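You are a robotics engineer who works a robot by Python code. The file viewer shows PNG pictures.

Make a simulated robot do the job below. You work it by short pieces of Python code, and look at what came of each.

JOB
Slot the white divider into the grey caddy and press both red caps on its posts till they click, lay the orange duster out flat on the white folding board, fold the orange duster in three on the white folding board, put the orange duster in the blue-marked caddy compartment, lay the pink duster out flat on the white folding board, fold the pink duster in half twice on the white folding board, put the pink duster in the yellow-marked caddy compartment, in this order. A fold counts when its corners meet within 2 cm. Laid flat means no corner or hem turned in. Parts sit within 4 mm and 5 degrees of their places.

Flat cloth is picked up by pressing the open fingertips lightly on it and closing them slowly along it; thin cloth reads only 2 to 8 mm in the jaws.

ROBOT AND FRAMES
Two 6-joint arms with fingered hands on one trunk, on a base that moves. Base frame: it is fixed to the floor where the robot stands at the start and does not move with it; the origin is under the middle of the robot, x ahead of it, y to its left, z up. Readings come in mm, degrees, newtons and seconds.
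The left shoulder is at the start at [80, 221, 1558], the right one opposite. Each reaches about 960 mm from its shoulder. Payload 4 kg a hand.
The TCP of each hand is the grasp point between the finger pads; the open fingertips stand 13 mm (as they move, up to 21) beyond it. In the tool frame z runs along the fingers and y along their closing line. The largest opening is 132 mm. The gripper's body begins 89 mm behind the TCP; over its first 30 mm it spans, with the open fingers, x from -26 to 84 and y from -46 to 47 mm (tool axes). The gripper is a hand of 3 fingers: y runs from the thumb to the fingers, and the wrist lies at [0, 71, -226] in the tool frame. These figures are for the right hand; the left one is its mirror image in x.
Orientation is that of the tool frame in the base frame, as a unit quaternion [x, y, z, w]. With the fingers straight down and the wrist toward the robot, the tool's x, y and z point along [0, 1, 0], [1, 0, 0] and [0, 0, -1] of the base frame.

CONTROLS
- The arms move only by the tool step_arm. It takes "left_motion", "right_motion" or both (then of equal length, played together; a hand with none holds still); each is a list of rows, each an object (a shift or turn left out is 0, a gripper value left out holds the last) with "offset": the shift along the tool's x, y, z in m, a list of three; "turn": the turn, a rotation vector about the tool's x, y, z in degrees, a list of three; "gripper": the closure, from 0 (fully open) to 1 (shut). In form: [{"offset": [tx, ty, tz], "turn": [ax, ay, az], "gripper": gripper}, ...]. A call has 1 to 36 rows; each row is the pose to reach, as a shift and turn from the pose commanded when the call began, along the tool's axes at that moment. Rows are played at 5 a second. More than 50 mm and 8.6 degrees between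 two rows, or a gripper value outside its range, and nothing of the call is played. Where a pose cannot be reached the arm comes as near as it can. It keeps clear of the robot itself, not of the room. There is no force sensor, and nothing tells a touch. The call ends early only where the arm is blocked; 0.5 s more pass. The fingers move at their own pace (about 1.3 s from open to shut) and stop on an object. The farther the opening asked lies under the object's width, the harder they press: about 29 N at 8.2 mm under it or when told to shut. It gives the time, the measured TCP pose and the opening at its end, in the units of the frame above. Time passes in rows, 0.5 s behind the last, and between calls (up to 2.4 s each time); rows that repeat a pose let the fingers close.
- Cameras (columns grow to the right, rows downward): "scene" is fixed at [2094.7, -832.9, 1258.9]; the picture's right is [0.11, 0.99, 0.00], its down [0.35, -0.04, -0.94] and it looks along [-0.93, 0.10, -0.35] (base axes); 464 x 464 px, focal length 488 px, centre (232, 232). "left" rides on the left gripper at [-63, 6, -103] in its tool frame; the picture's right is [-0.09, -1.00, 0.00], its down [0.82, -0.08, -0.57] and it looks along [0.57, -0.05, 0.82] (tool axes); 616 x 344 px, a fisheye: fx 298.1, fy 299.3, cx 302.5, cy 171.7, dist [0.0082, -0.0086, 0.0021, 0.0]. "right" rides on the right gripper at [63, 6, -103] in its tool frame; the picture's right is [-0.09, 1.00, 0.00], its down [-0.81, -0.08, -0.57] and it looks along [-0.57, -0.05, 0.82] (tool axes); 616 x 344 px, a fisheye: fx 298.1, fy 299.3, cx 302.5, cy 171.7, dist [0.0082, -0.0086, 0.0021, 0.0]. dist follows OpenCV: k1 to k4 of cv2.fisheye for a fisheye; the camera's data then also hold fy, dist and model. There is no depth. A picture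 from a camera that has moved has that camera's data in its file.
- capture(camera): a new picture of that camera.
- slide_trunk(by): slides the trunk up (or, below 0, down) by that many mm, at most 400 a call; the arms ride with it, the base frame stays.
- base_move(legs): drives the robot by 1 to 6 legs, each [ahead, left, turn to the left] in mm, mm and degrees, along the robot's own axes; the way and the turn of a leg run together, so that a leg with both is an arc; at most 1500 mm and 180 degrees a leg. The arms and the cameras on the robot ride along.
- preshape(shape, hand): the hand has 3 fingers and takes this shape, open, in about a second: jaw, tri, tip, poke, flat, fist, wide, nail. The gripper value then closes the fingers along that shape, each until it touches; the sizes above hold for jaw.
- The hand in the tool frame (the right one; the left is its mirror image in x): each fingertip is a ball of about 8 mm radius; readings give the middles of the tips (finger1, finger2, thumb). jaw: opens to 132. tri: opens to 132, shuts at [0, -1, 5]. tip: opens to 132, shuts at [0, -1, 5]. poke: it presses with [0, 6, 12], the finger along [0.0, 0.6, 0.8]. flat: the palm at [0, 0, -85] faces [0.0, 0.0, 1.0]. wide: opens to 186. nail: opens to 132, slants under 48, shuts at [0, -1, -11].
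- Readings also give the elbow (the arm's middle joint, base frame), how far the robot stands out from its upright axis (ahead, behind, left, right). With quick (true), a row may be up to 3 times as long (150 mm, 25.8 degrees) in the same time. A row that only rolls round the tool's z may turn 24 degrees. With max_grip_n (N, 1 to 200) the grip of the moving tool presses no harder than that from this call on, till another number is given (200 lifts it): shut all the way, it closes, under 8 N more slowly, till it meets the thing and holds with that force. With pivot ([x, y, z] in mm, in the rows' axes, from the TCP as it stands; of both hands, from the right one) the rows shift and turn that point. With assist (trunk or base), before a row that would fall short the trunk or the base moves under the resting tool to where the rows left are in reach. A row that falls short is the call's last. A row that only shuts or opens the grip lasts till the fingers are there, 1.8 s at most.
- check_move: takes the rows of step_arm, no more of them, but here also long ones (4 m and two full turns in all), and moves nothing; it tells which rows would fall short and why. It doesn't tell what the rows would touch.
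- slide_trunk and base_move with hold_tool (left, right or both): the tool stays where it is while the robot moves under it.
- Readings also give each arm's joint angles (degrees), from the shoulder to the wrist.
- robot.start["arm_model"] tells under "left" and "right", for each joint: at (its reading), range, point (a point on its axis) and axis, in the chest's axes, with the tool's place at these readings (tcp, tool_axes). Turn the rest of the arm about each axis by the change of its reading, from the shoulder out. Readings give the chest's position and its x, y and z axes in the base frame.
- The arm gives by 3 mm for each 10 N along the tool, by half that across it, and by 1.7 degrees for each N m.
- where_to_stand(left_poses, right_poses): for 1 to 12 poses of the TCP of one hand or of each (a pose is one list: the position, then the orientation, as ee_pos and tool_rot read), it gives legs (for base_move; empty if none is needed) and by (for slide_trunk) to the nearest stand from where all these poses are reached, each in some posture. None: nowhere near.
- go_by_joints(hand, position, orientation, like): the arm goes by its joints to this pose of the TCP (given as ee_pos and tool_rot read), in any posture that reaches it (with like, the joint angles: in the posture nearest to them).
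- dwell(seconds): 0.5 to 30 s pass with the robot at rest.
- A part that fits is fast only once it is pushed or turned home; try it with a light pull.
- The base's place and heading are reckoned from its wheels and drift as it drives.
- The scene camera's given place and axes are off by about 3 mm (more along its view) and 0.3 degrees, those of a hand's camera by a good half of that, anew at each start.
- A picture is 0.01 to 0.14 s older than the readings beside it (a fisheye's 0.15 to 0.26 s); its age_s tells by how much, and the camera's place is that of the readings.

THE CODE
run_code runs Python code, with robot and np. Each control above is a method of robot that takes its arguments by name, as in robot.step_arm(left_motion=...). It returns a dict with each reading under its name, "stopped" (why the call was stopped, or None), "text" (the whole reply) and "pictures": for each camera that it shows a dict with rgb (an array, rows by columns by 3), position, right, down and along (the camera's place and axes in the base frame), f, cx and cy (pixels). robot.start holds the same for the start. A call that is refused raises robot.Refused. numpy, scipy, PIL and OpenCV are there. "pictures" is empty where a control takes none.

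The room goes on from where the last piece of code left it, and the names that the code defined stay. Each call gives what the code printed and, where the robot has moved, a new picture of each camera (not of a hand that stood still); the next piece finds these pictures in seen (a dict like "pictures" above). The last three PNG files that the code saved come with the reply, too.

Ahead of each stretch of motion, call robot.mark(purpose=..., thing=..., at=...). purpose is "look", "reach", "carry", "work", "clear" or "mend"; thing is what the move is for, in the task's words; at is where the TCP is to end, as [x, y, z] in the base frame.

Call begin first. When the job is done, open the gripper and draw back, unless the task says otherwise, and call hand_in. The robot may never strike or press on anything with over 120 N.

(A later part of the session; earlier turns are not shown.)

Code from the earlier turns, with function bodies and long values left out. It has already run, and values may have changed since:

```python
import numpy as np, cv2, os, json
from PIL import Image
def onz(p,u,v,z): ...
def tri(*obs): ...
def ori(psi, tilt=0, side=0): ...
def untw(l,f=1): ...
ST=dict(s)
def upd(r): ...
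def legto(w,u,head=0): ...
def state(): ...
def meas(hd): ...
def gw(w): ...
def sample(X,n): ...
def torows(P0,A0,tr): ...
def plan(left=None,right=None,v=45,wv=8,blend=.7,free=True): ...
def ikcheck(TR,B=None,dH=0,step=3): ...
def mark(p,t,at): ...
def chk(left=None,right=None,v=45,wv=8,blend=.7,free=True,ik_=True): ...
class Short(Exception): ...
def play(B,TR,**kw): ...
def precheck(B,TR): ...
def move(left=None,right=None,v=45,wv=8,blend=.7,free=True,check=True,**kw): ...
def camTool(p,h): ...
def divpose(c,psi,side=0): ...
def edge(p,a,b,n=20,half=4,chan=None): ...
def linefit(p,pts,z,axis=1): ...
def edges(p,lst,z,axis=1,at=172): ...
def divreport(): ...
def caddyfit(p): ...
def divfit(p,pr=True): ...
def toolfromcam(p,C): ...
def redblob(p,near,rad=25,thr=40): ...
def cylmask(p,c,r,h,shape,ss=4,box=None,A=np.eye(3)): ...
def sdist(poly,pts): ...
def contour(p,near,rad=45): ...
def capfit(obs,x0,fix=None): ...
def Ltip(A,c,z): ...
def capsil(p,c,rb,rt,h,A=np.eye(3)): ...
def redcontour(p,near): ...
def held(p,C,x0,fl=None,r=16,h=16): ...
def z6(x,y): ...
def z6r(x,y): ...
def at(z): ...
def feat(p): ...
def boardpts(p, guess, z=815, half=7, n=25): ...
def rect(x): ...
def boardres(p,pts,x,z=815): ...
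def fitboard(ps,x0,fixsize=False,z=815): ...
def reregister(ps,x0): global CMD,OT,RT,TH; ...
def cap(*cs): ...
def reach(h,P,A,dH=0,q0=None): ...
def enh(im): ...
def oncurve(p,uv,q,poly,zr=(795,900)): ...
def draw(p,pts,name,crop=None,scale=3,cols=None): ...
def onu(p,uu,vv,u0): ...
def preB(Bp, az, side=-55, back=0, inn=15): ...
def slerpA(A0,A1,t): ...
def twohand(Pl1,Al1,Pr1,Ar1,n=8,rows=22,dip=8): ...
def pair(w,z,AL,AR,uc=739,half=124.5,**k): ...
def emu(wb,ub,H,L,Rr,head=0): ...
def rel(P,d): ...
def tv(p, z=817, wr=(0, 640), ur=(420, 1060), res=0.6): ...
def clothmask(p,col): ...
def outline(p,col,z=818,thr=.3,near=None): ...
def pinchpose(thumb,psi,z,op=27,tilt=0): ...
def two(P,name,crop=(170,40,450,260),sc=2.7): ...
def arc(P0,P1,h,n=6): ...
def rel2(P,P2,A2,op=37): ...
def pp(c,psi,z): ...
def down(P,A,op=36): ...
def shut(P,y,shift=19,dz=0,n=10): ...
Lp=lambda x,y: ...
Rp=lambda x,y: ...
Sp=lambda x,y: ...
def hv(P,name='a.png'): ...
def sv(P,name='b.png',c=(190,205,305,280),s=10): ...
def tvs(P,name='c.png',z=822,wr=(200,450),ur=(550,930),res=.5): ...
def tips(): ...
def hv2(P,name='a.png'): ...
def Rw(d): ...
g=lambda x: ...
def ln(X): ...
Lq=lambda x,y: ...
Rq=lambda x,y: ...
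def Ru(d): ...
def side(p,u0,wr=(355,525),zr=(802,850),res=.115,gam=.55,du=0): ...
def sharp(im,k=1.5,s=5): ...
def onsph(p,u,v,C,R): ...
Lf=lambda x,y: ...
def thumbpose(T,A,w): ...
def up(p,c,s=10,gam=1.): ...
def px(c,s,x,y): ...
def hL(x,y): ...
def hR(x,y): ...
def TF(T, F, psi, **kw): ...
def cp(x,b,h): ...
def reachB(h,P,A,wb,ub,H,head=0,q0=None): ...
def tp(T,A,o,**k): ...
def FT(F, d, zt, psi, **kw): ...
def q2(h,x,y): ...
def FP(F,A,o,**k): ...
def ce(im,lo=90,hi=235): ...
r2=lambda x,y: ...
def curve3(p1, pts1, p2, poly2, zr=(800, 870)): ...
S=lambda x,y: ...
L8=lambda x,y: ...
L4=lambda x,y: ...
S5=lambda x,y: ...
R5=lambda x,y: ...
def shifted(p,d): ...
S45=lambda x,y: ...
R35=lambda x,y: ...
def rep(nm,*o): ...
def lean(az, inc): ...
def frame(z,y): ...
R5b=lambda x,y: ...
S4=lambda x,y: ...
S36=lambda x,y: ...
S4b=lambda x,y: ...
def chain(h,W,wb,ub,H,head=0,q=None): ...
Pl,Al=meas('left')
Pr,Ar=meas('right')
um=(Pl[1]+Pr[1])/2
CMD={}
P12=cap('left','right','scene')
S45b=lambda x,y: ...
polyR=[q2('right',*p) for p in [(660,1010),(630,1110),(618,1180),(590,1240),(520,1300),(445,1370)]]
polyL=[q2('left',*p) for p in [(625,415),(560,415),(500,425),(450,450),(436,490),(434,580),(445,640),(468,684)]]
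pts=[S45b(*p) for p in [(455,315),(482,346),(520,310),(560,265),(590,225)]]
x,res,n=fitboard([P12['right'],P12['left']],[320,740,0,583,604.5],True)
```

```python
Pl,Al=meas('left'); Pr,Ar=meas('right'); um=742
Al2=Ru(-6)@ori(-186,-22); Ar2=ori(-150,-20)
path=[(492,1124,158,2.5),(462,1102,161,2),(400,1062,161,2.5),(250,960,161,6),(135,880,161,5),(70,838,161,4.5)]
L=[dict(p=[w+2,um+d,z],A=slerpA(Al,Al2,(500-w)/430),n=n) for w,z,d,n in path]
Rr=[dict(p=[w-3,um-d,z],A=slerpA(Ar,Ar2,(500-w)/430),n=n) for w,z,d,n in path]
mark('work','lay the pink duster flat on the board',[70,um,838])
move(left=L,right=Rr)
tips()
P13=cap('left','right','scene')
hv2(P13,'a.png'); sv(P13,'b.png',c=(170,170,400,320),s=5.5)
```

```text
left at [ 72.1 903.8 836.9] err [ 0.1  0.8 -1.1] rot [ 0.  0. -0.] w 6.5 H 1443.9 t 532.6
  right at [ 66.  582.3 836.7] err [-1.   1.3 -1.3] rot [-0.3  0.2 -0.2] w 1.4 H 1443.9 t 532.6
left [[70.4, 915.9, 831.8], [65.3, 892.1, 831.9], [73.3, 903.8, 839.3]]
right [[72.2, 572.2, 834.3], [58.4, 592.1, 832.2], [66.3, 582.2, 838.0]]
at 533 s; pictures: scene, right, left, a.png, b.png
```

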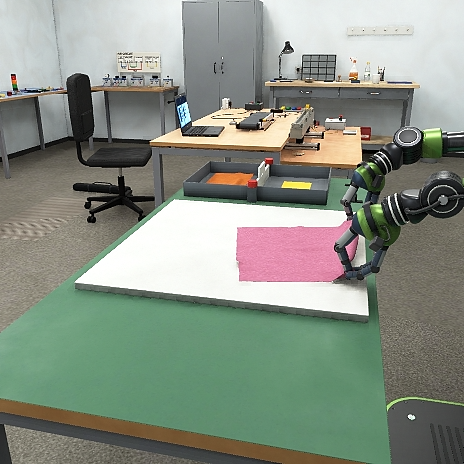

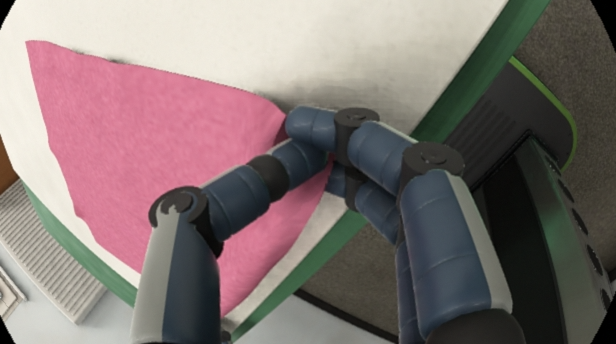

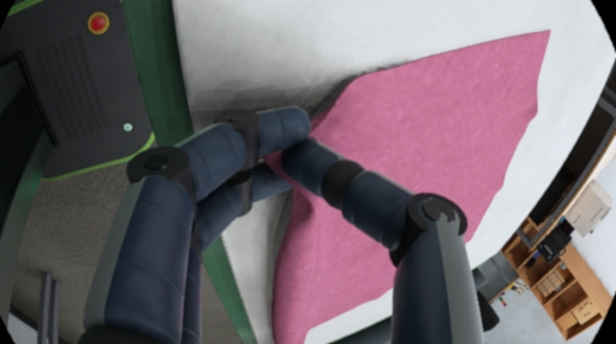

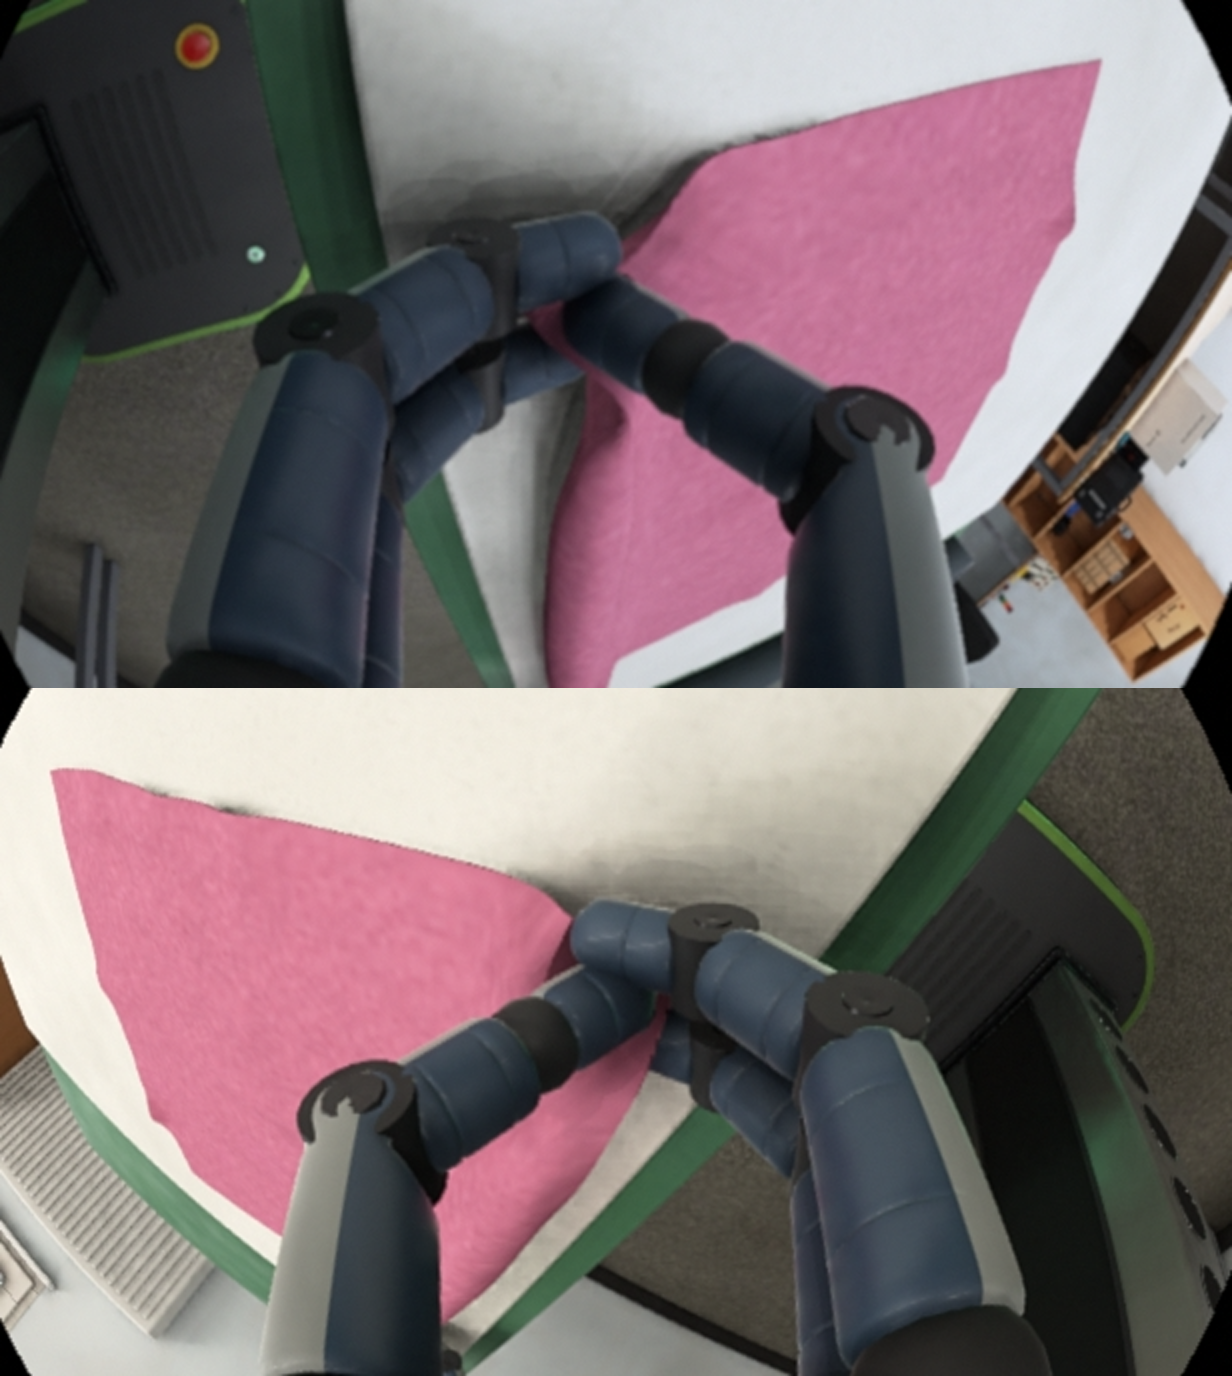

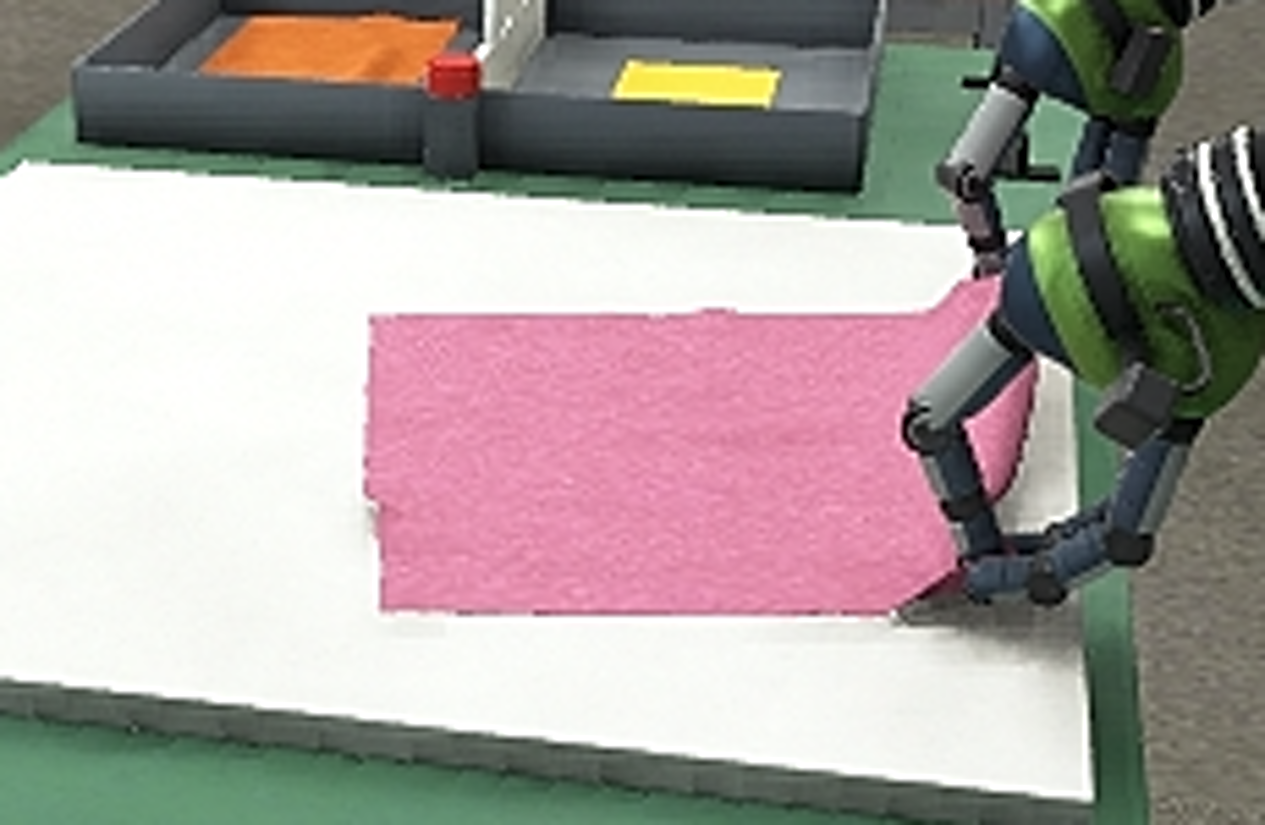

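```python
Image.fromarray(np.hstack([tv(P13[h],z=817,wr=(0,400),ur=(520,970),res=.9) for h in('left','right','scene')])).save('c.png')
S55=lambda x,y: px((170,170),5.5,x,y)
print('B',onz(P13['left'],*q2('left',1101,59),817).round(1),onz(P13['scene'],*S55(380,610),817).round(1))
print('C',onz(P13['right'],*q2('right',50,770),817).round(1),onz(P13['scene'],*S55(369,315),817).round(1))
print('left side',[onz(P13['left'],*q2('left',*p),817).round(1) for p in [(900,103),(720,152)]])
print('right side',[onz(P13['right'],*q2('right',*p),817).round(1) for p in [(320,830),(520,878)]])
polyL=[q2('left',*p) for p in [(585,385),(583,440),(560,500),(548,580),(546,650),(550,687)]]
print(curve3(P13['right'],[q2('right',*p) for p in [(655,1060),(630,1115),(590,1175),(540,1225),(490,1275),(445,1318)]],P13['left'],polyL,zr=(812,850)))
Image.fromarray(np.hstack([up(P13['left'],(230,150,340,344),5,.7),up(P13['right'],(200,150,350,344),5,.7)])).save('a.png')
```

```text
B [283.1 959.7 817. ] [283.2 963.9 817. ]
C [352.9 644.7 817. ] [358.3 650.5 817. ]
left side [array([161.7, 934.7, 817. ]), array([105. , 923.6, 817. ])]
right side [array([159.1, 597.2, 817. ]), array([ 98.7, 580. , 817. ])]
[([49.9, 602.5, 821.5], np.float64(0.1)), ([47.9, 615.8, 829.0], np.float64(0.4)), ([47.6, 638.6, 834.5], np.float64(0.2)), ([49.6, 683.8, 830.0], np.float64(0.1)), ([53.3, 744.8, 829.0], np.float64(0.1)), ([59.4, 820.8, 832.0], np.float64(0.5))]
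at 533 s; pictures: c.png, a.png
```

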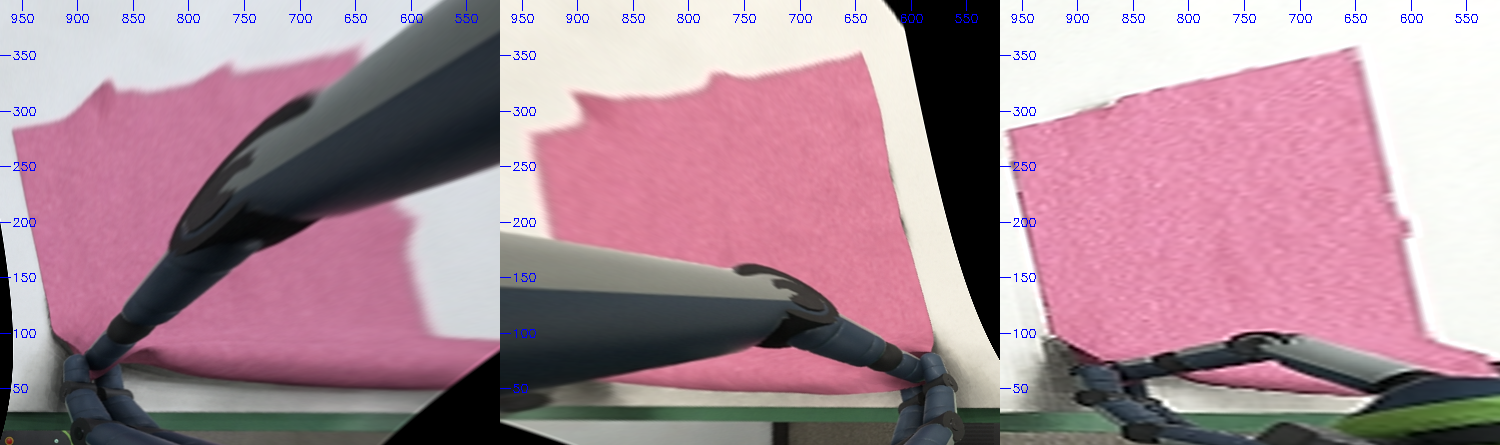

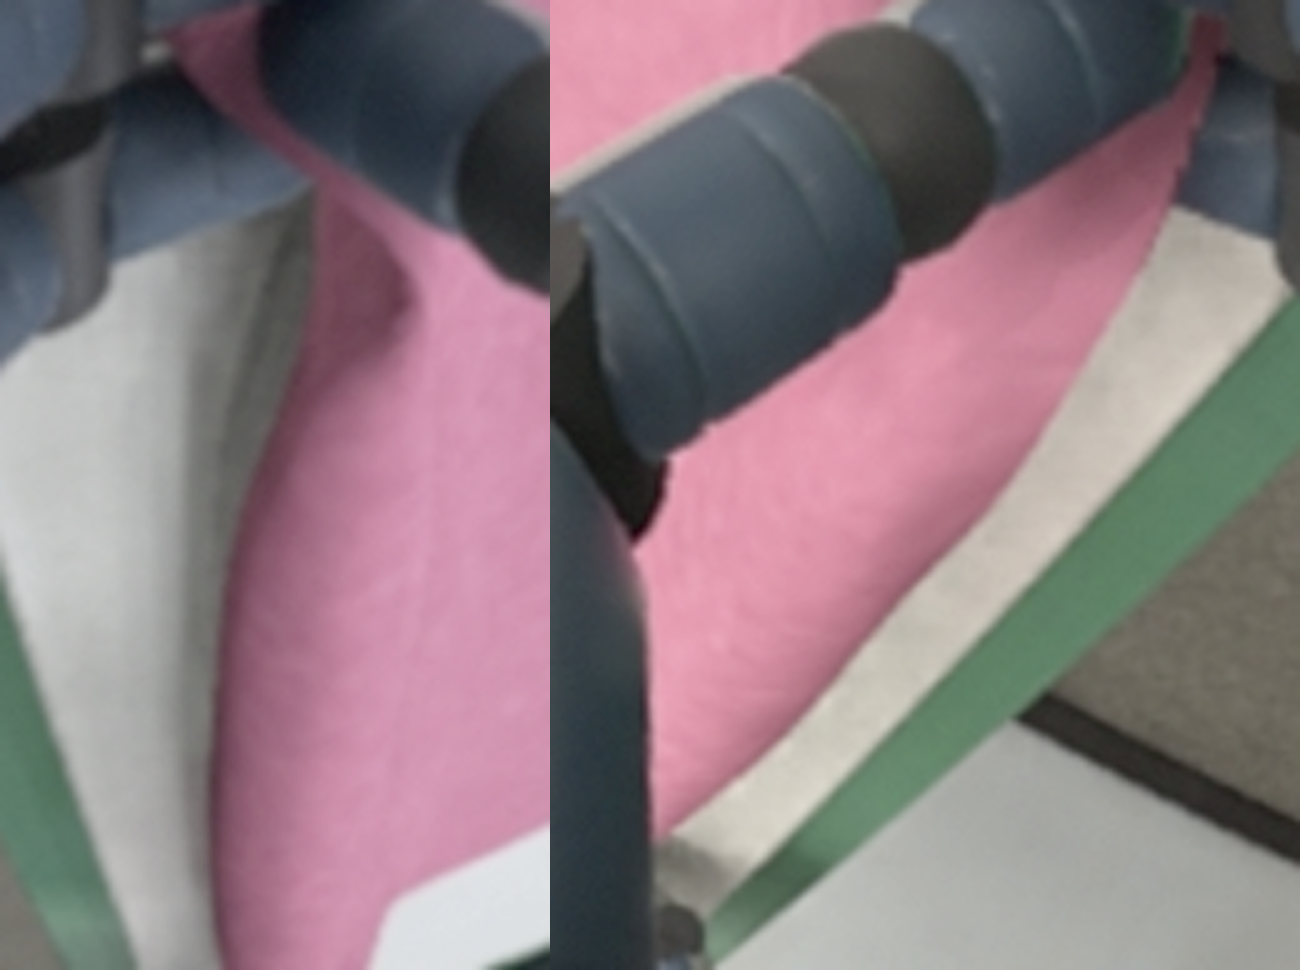

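```python
Al3=ori(-178,-4); Ar3=ori(-146,-6)
L=[dict(p=[45,901,878],A=slerpA(CMD['left'][1],Al3,.5),n=3),dict(p=[-4,898,900],A=Al3,n=4)]
Rr=[dict(p=[48,583,858],A=slerpA(CMD['right'][1],Ar3,.5),n=3),dict(p=[14,582,870],A=Ar3,n=4)]
mark('mend','pink duster, open the turned-under corner',[-4,898,900])
move(left=L,right=Rr,free=False)
P14=cap('left','right','scene')
hv2(P14,'a.png'); sv(P14,'b.png',c=(250,170,440,320),s=6.5)
```

```text
left at [ -4.5 896.2 900.5] err [-0.5 -1.8  0.5] rot [ 0.3 -0.   0. ] w 6.5 H 1443.9 t 534.8
  right at [ 13.7 582.1 870.6] err [-0.3  0.1  0.6] rot [ 0.3 -0.2 -0.2] w 1.3 H 1443.9 t 534.8
at 535 s; pictures: scene, right, left, a.png, b.png
```

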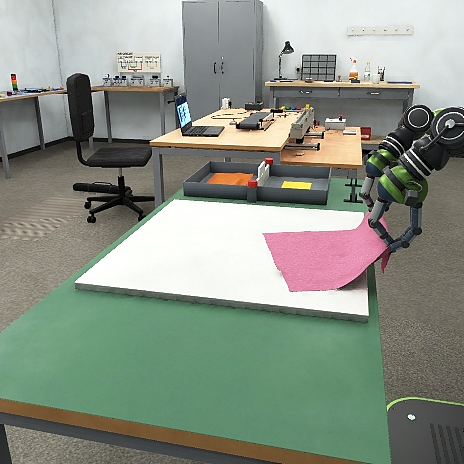

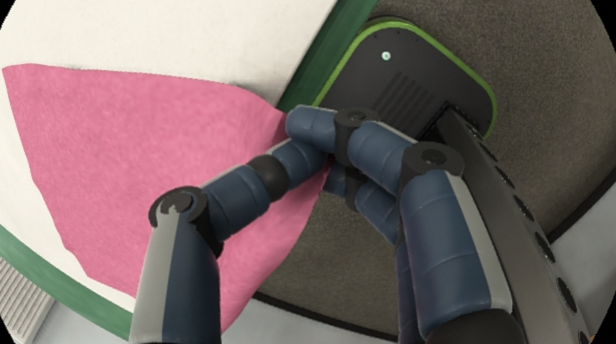

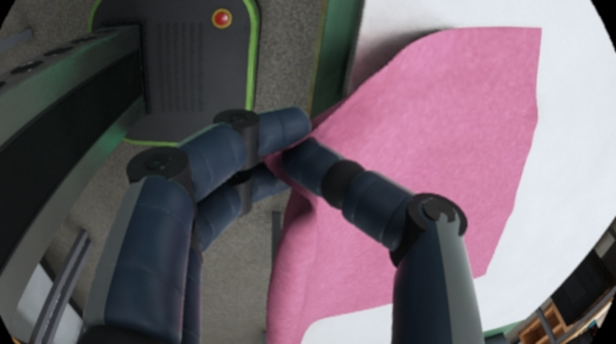

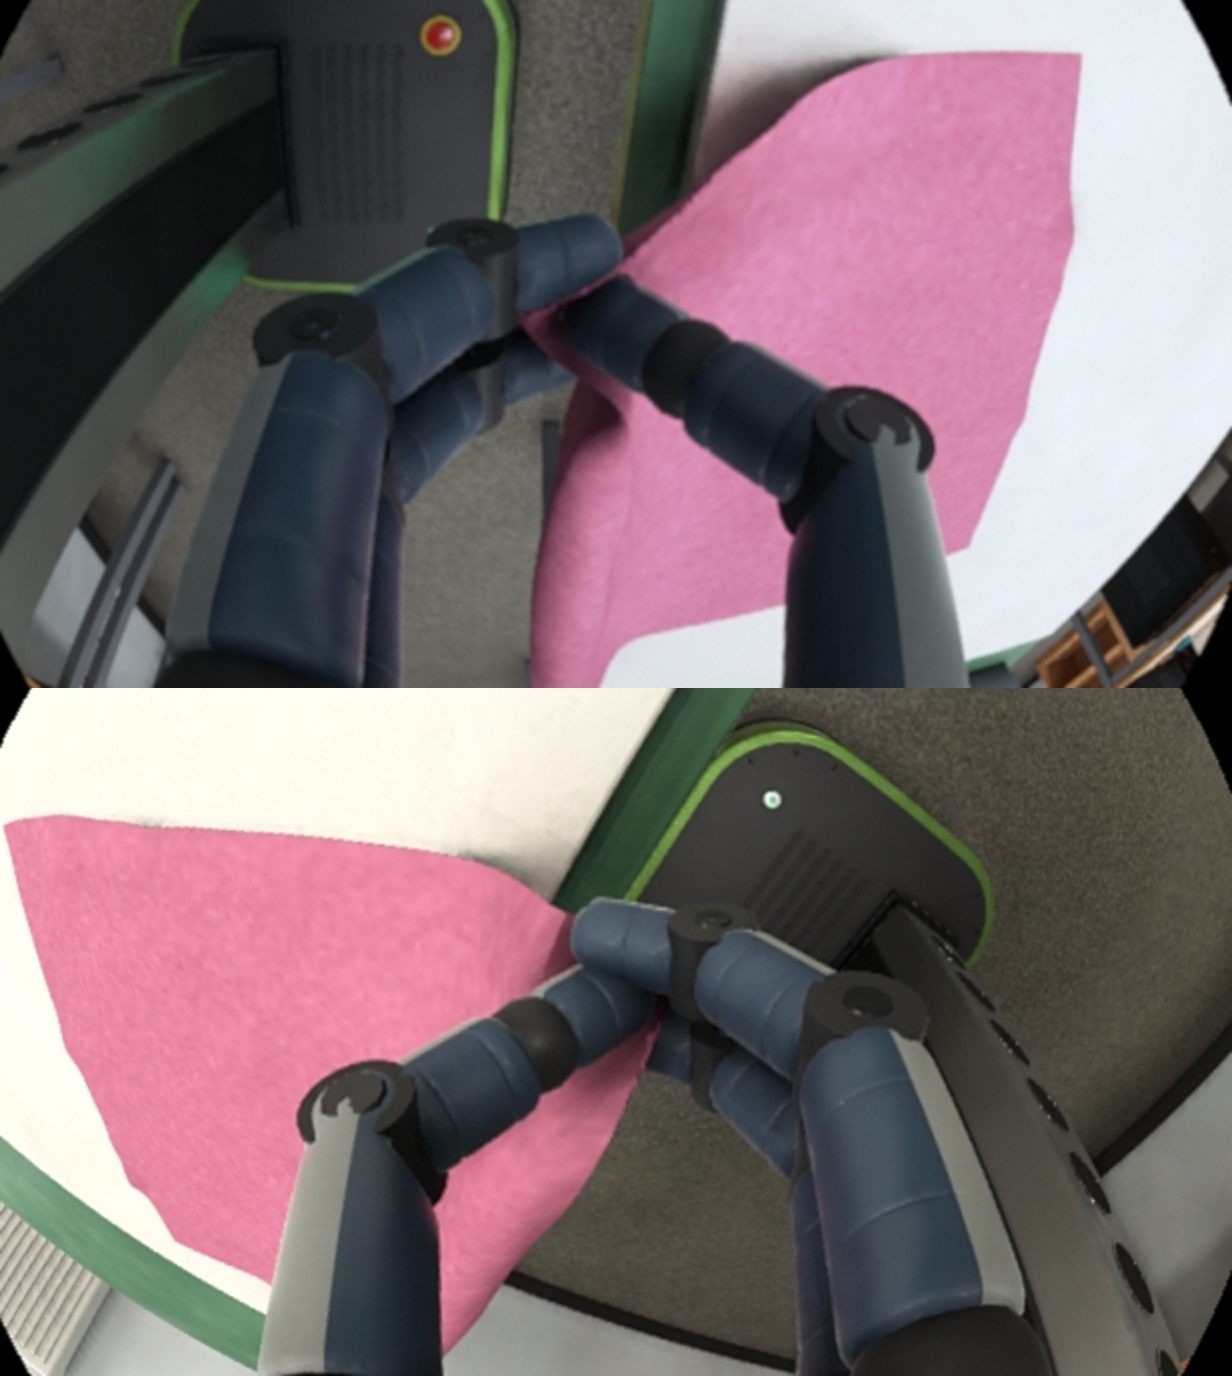

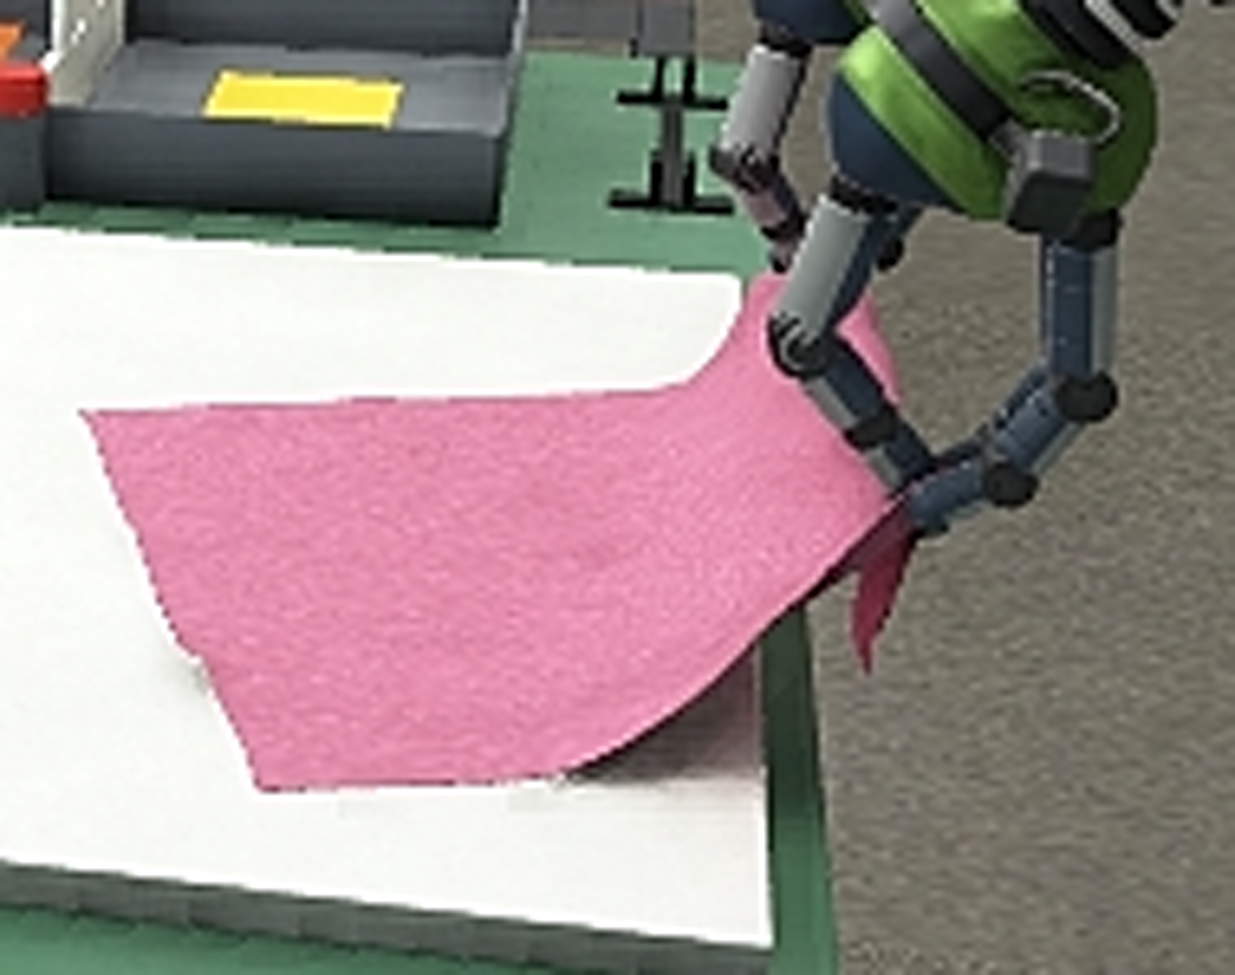

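```python
L=[dict(p=[-16,897,852],A=Al3,n=4),dict(p=[-22,897,850],A=ori(-178,6),g=gw(50),n=3),dict(p=[-10,905,900],A=ori(-178,6),n=3)]
Rr=[dict(p=[10,582,846],A=Ar3,n=4),dict(n=6)]
mark('mend','pink duster, open the turned-under corner',[-16,897,852])
move(left=L,right=Rr,free=False)
P15=cap('left','right','scene')
hv2(P15,'a.png'); sv(P15,'b.png',c=(250,170,440,350),s=6.5)
```

```text
left at [-10.2 904.5 899.5] err [-0.2 -0.5 -0.5] rot [ 0.3  0.1 -0. ] w 49.1 H 1443.9 t 537.8
  right at [ 10.3 581.8 844.8] err [ 0.3 -0.2 -1.2] rot [ 0.3 -0.2 -0.2] w 1.3 H 1443.9 t 537.8
at 538 s; pictures: scene, right, left, a.png, b.png
```

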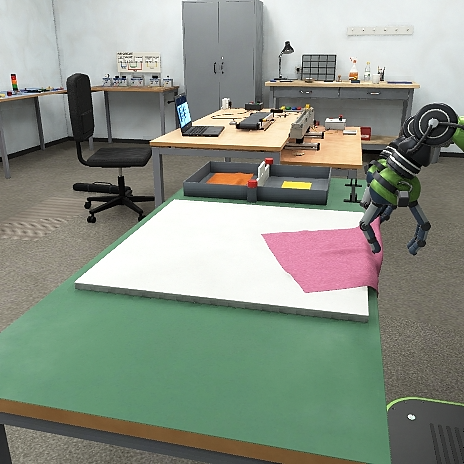

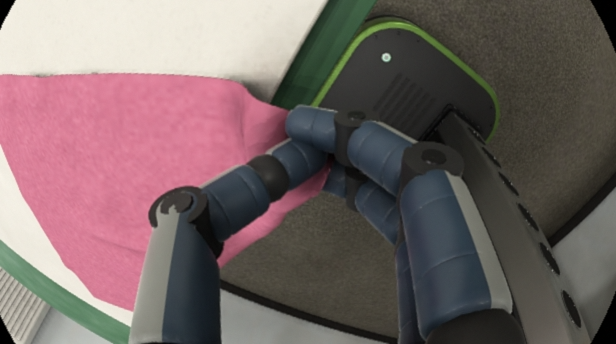

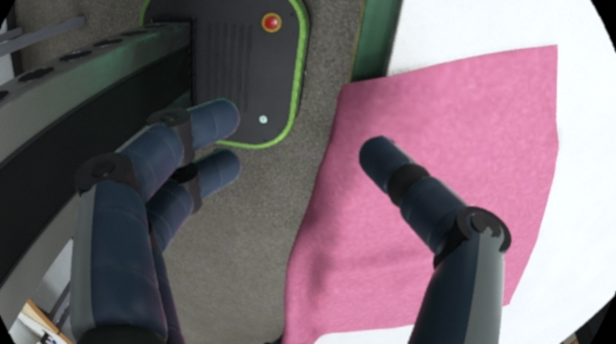

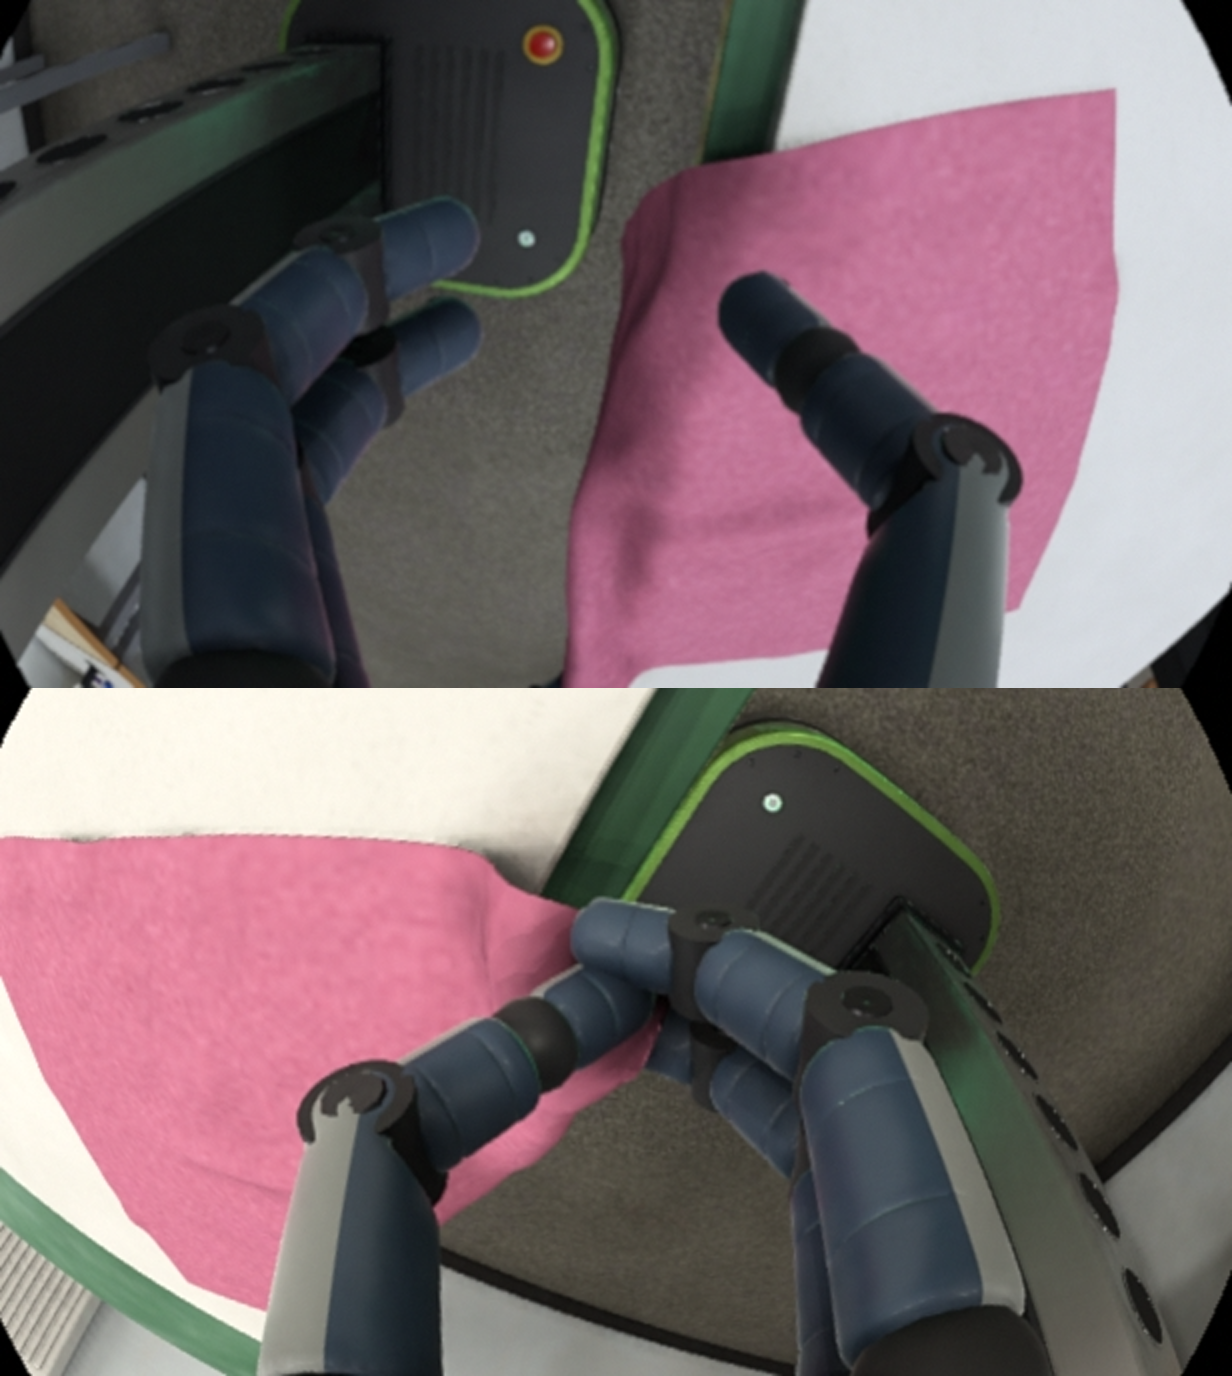

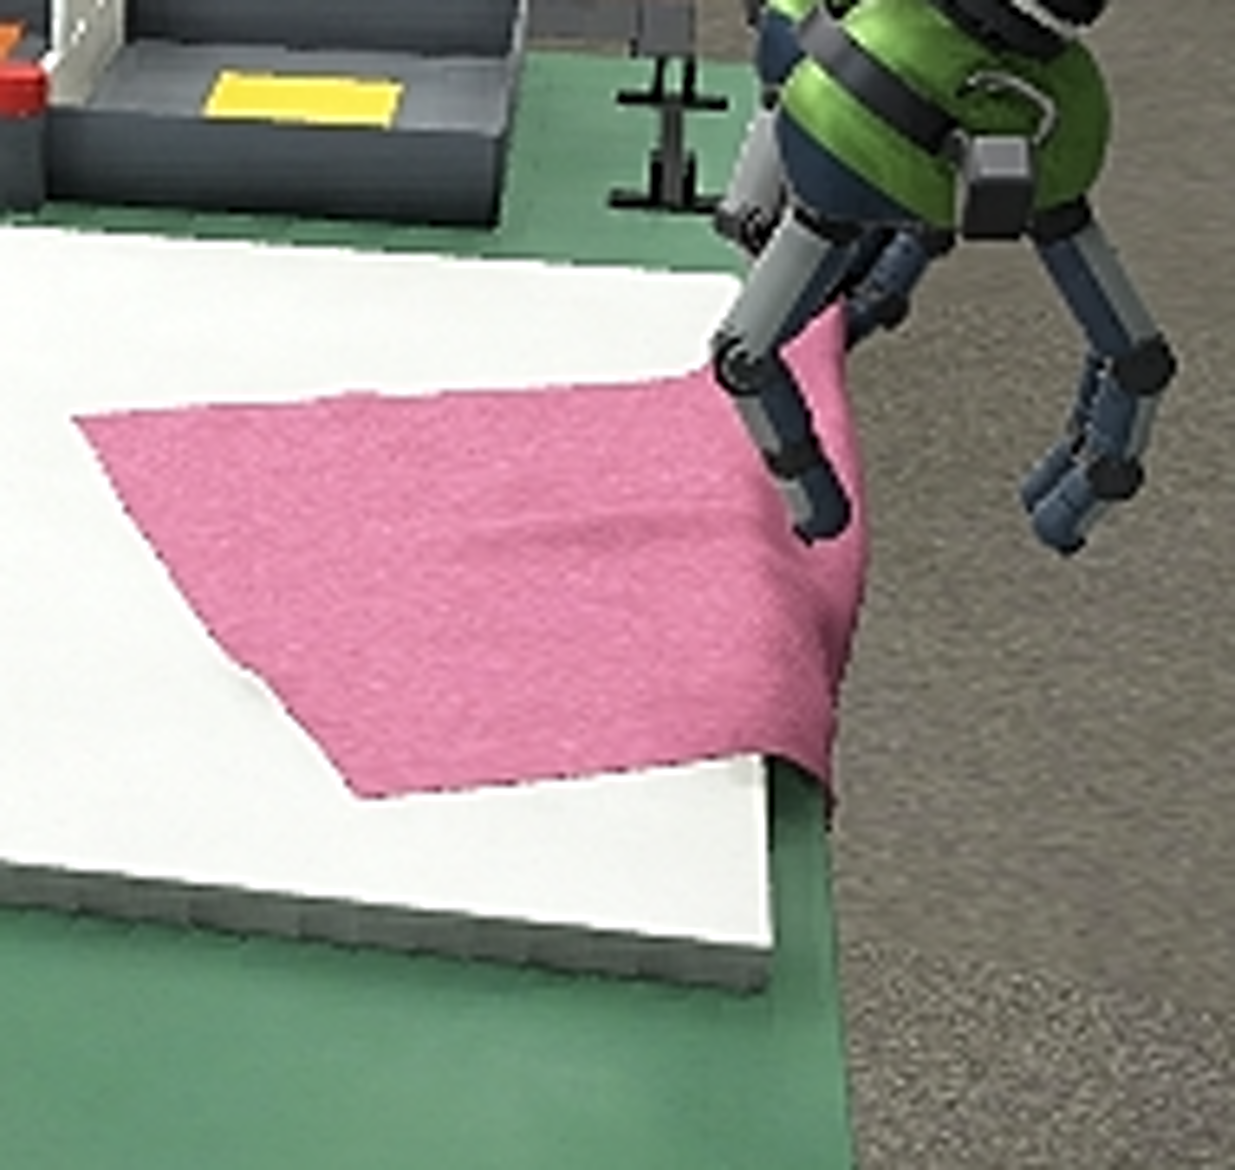

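```python
P15=cap('left','right','scene')
Image.fromarray(np.hstack([tv(P15[h],z=817,wr=(-40,400),ur=(540,1020),res=.96) for h in('left','right','scene')])).save('c.png')
S65=lambda x,y: px((250,170),6.5,x,y)
print('B',onz(P15['left'],*q2('left',1116,88),817).round(1),onz(P15['scene'],*S65(358,798),817).round(1))
print('C',onz(P15['left'],*q2('left',1018,609),817).round(1),onz(P15['scene'],*S65(72,418),817).round(1))
print('left side',[onz(P15['left'],*q2('left',*p),817).round(1) for p in [(950,113),(785,150)]])
print('right side',[onz(P15['right'],*q2('right',*p),817).round(1) for p in [(20,838),(250,833),(450,848)]])
```

```text
B [151.8 981.7 817. ] [147.1 985.2 817. ]
C [294.5 678.7 817. ] [286.9 688.  817. ]
left side [array([ 86.9, 949.8, 817. ]), array([ 35.4, 923.3, 817. ])]
right side [array([226.9, 652.5, 817. ]), array([110.5, 605.5, 817. ]), array([ 55., 584., 817.])]
at 540 s; pictures: c.png
```

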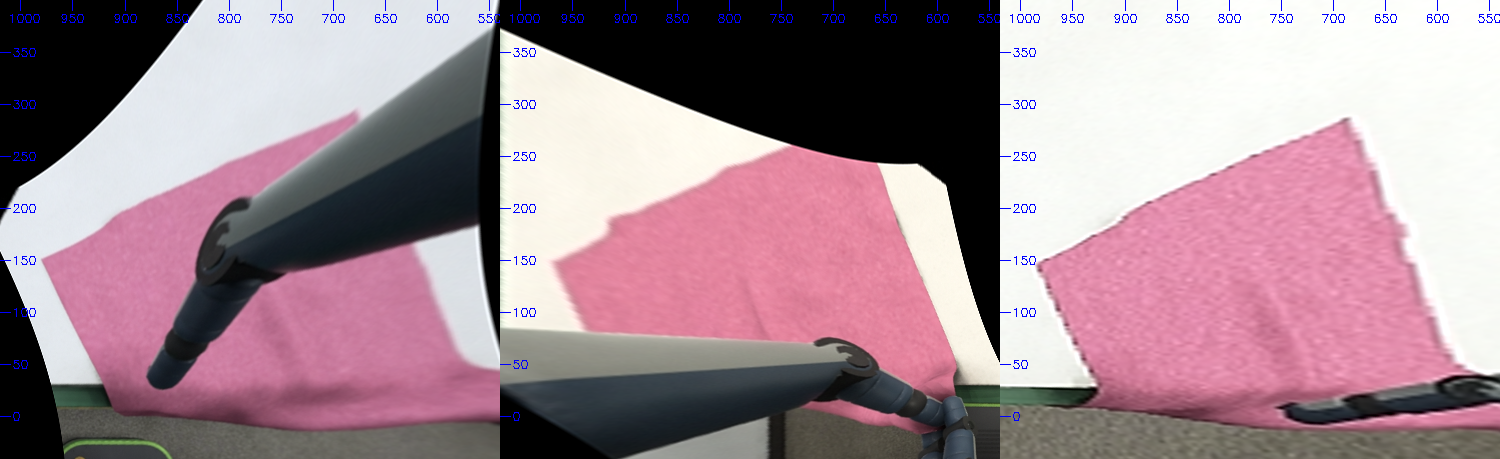

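```python
TL=np.array([138,949.]); TRr=np.array([257,695.])
AlT=ori(-162,8); ArT=ori(-140,8)
L=[tp([100,940,880],AlT,50,n=3),tp([*TL,845],AlT,50,n=2.5),tp([*TL,824.5],AlT,50,n=3),dict(n=8)]
Pr,Ar=CMD['right']
Rr=[dict(p=Pr,A=Ar,n=3),dict(p=Pr+[-8,-4,0],A=Ar,g=gw(45),n=2.5),dict(p=[20,590,895],A=slerpA(Ar,ArT,.3),n=2.5),tp([230,685,868],ArT,50,n=5),tp([*TRr,843],ArT,50,n=2),tp([*TRr,824.5],ArT,50,n=3)]
mark('reach','pink duster, far corners',[200,820,828])
move(left=L,right=Rr)
tips()
P16=cap('left','right','scene')
hv2(P16,'a.png'); sv(P16,'b.png',c=(210,170,420,340),s=6)
```

```text
left at [106.4 938.5 836.5] err [ 0.2 -0.2  3. ] rot [ 0.1 -0.4  0.3] w 48.9 H 1444.6 t 543.9
  right at [232.1 673.8 836.5] err [0.6 0.2 3. ] rot [-0.2 -0.  -0.2] w 48.7 H 1444.6 t 543.9
left [[71.1, 939.7, 835.6], [79.9, 916.5, 836.2], [137.7, 948.2, 827.2]]
right [[214.3, 643.3, 836.1], [199.4, 662.3, 836.1], [256.6, 694.6, 827.6]]
at 544 s; pictures: scene, right, left, a.png, b.png
```

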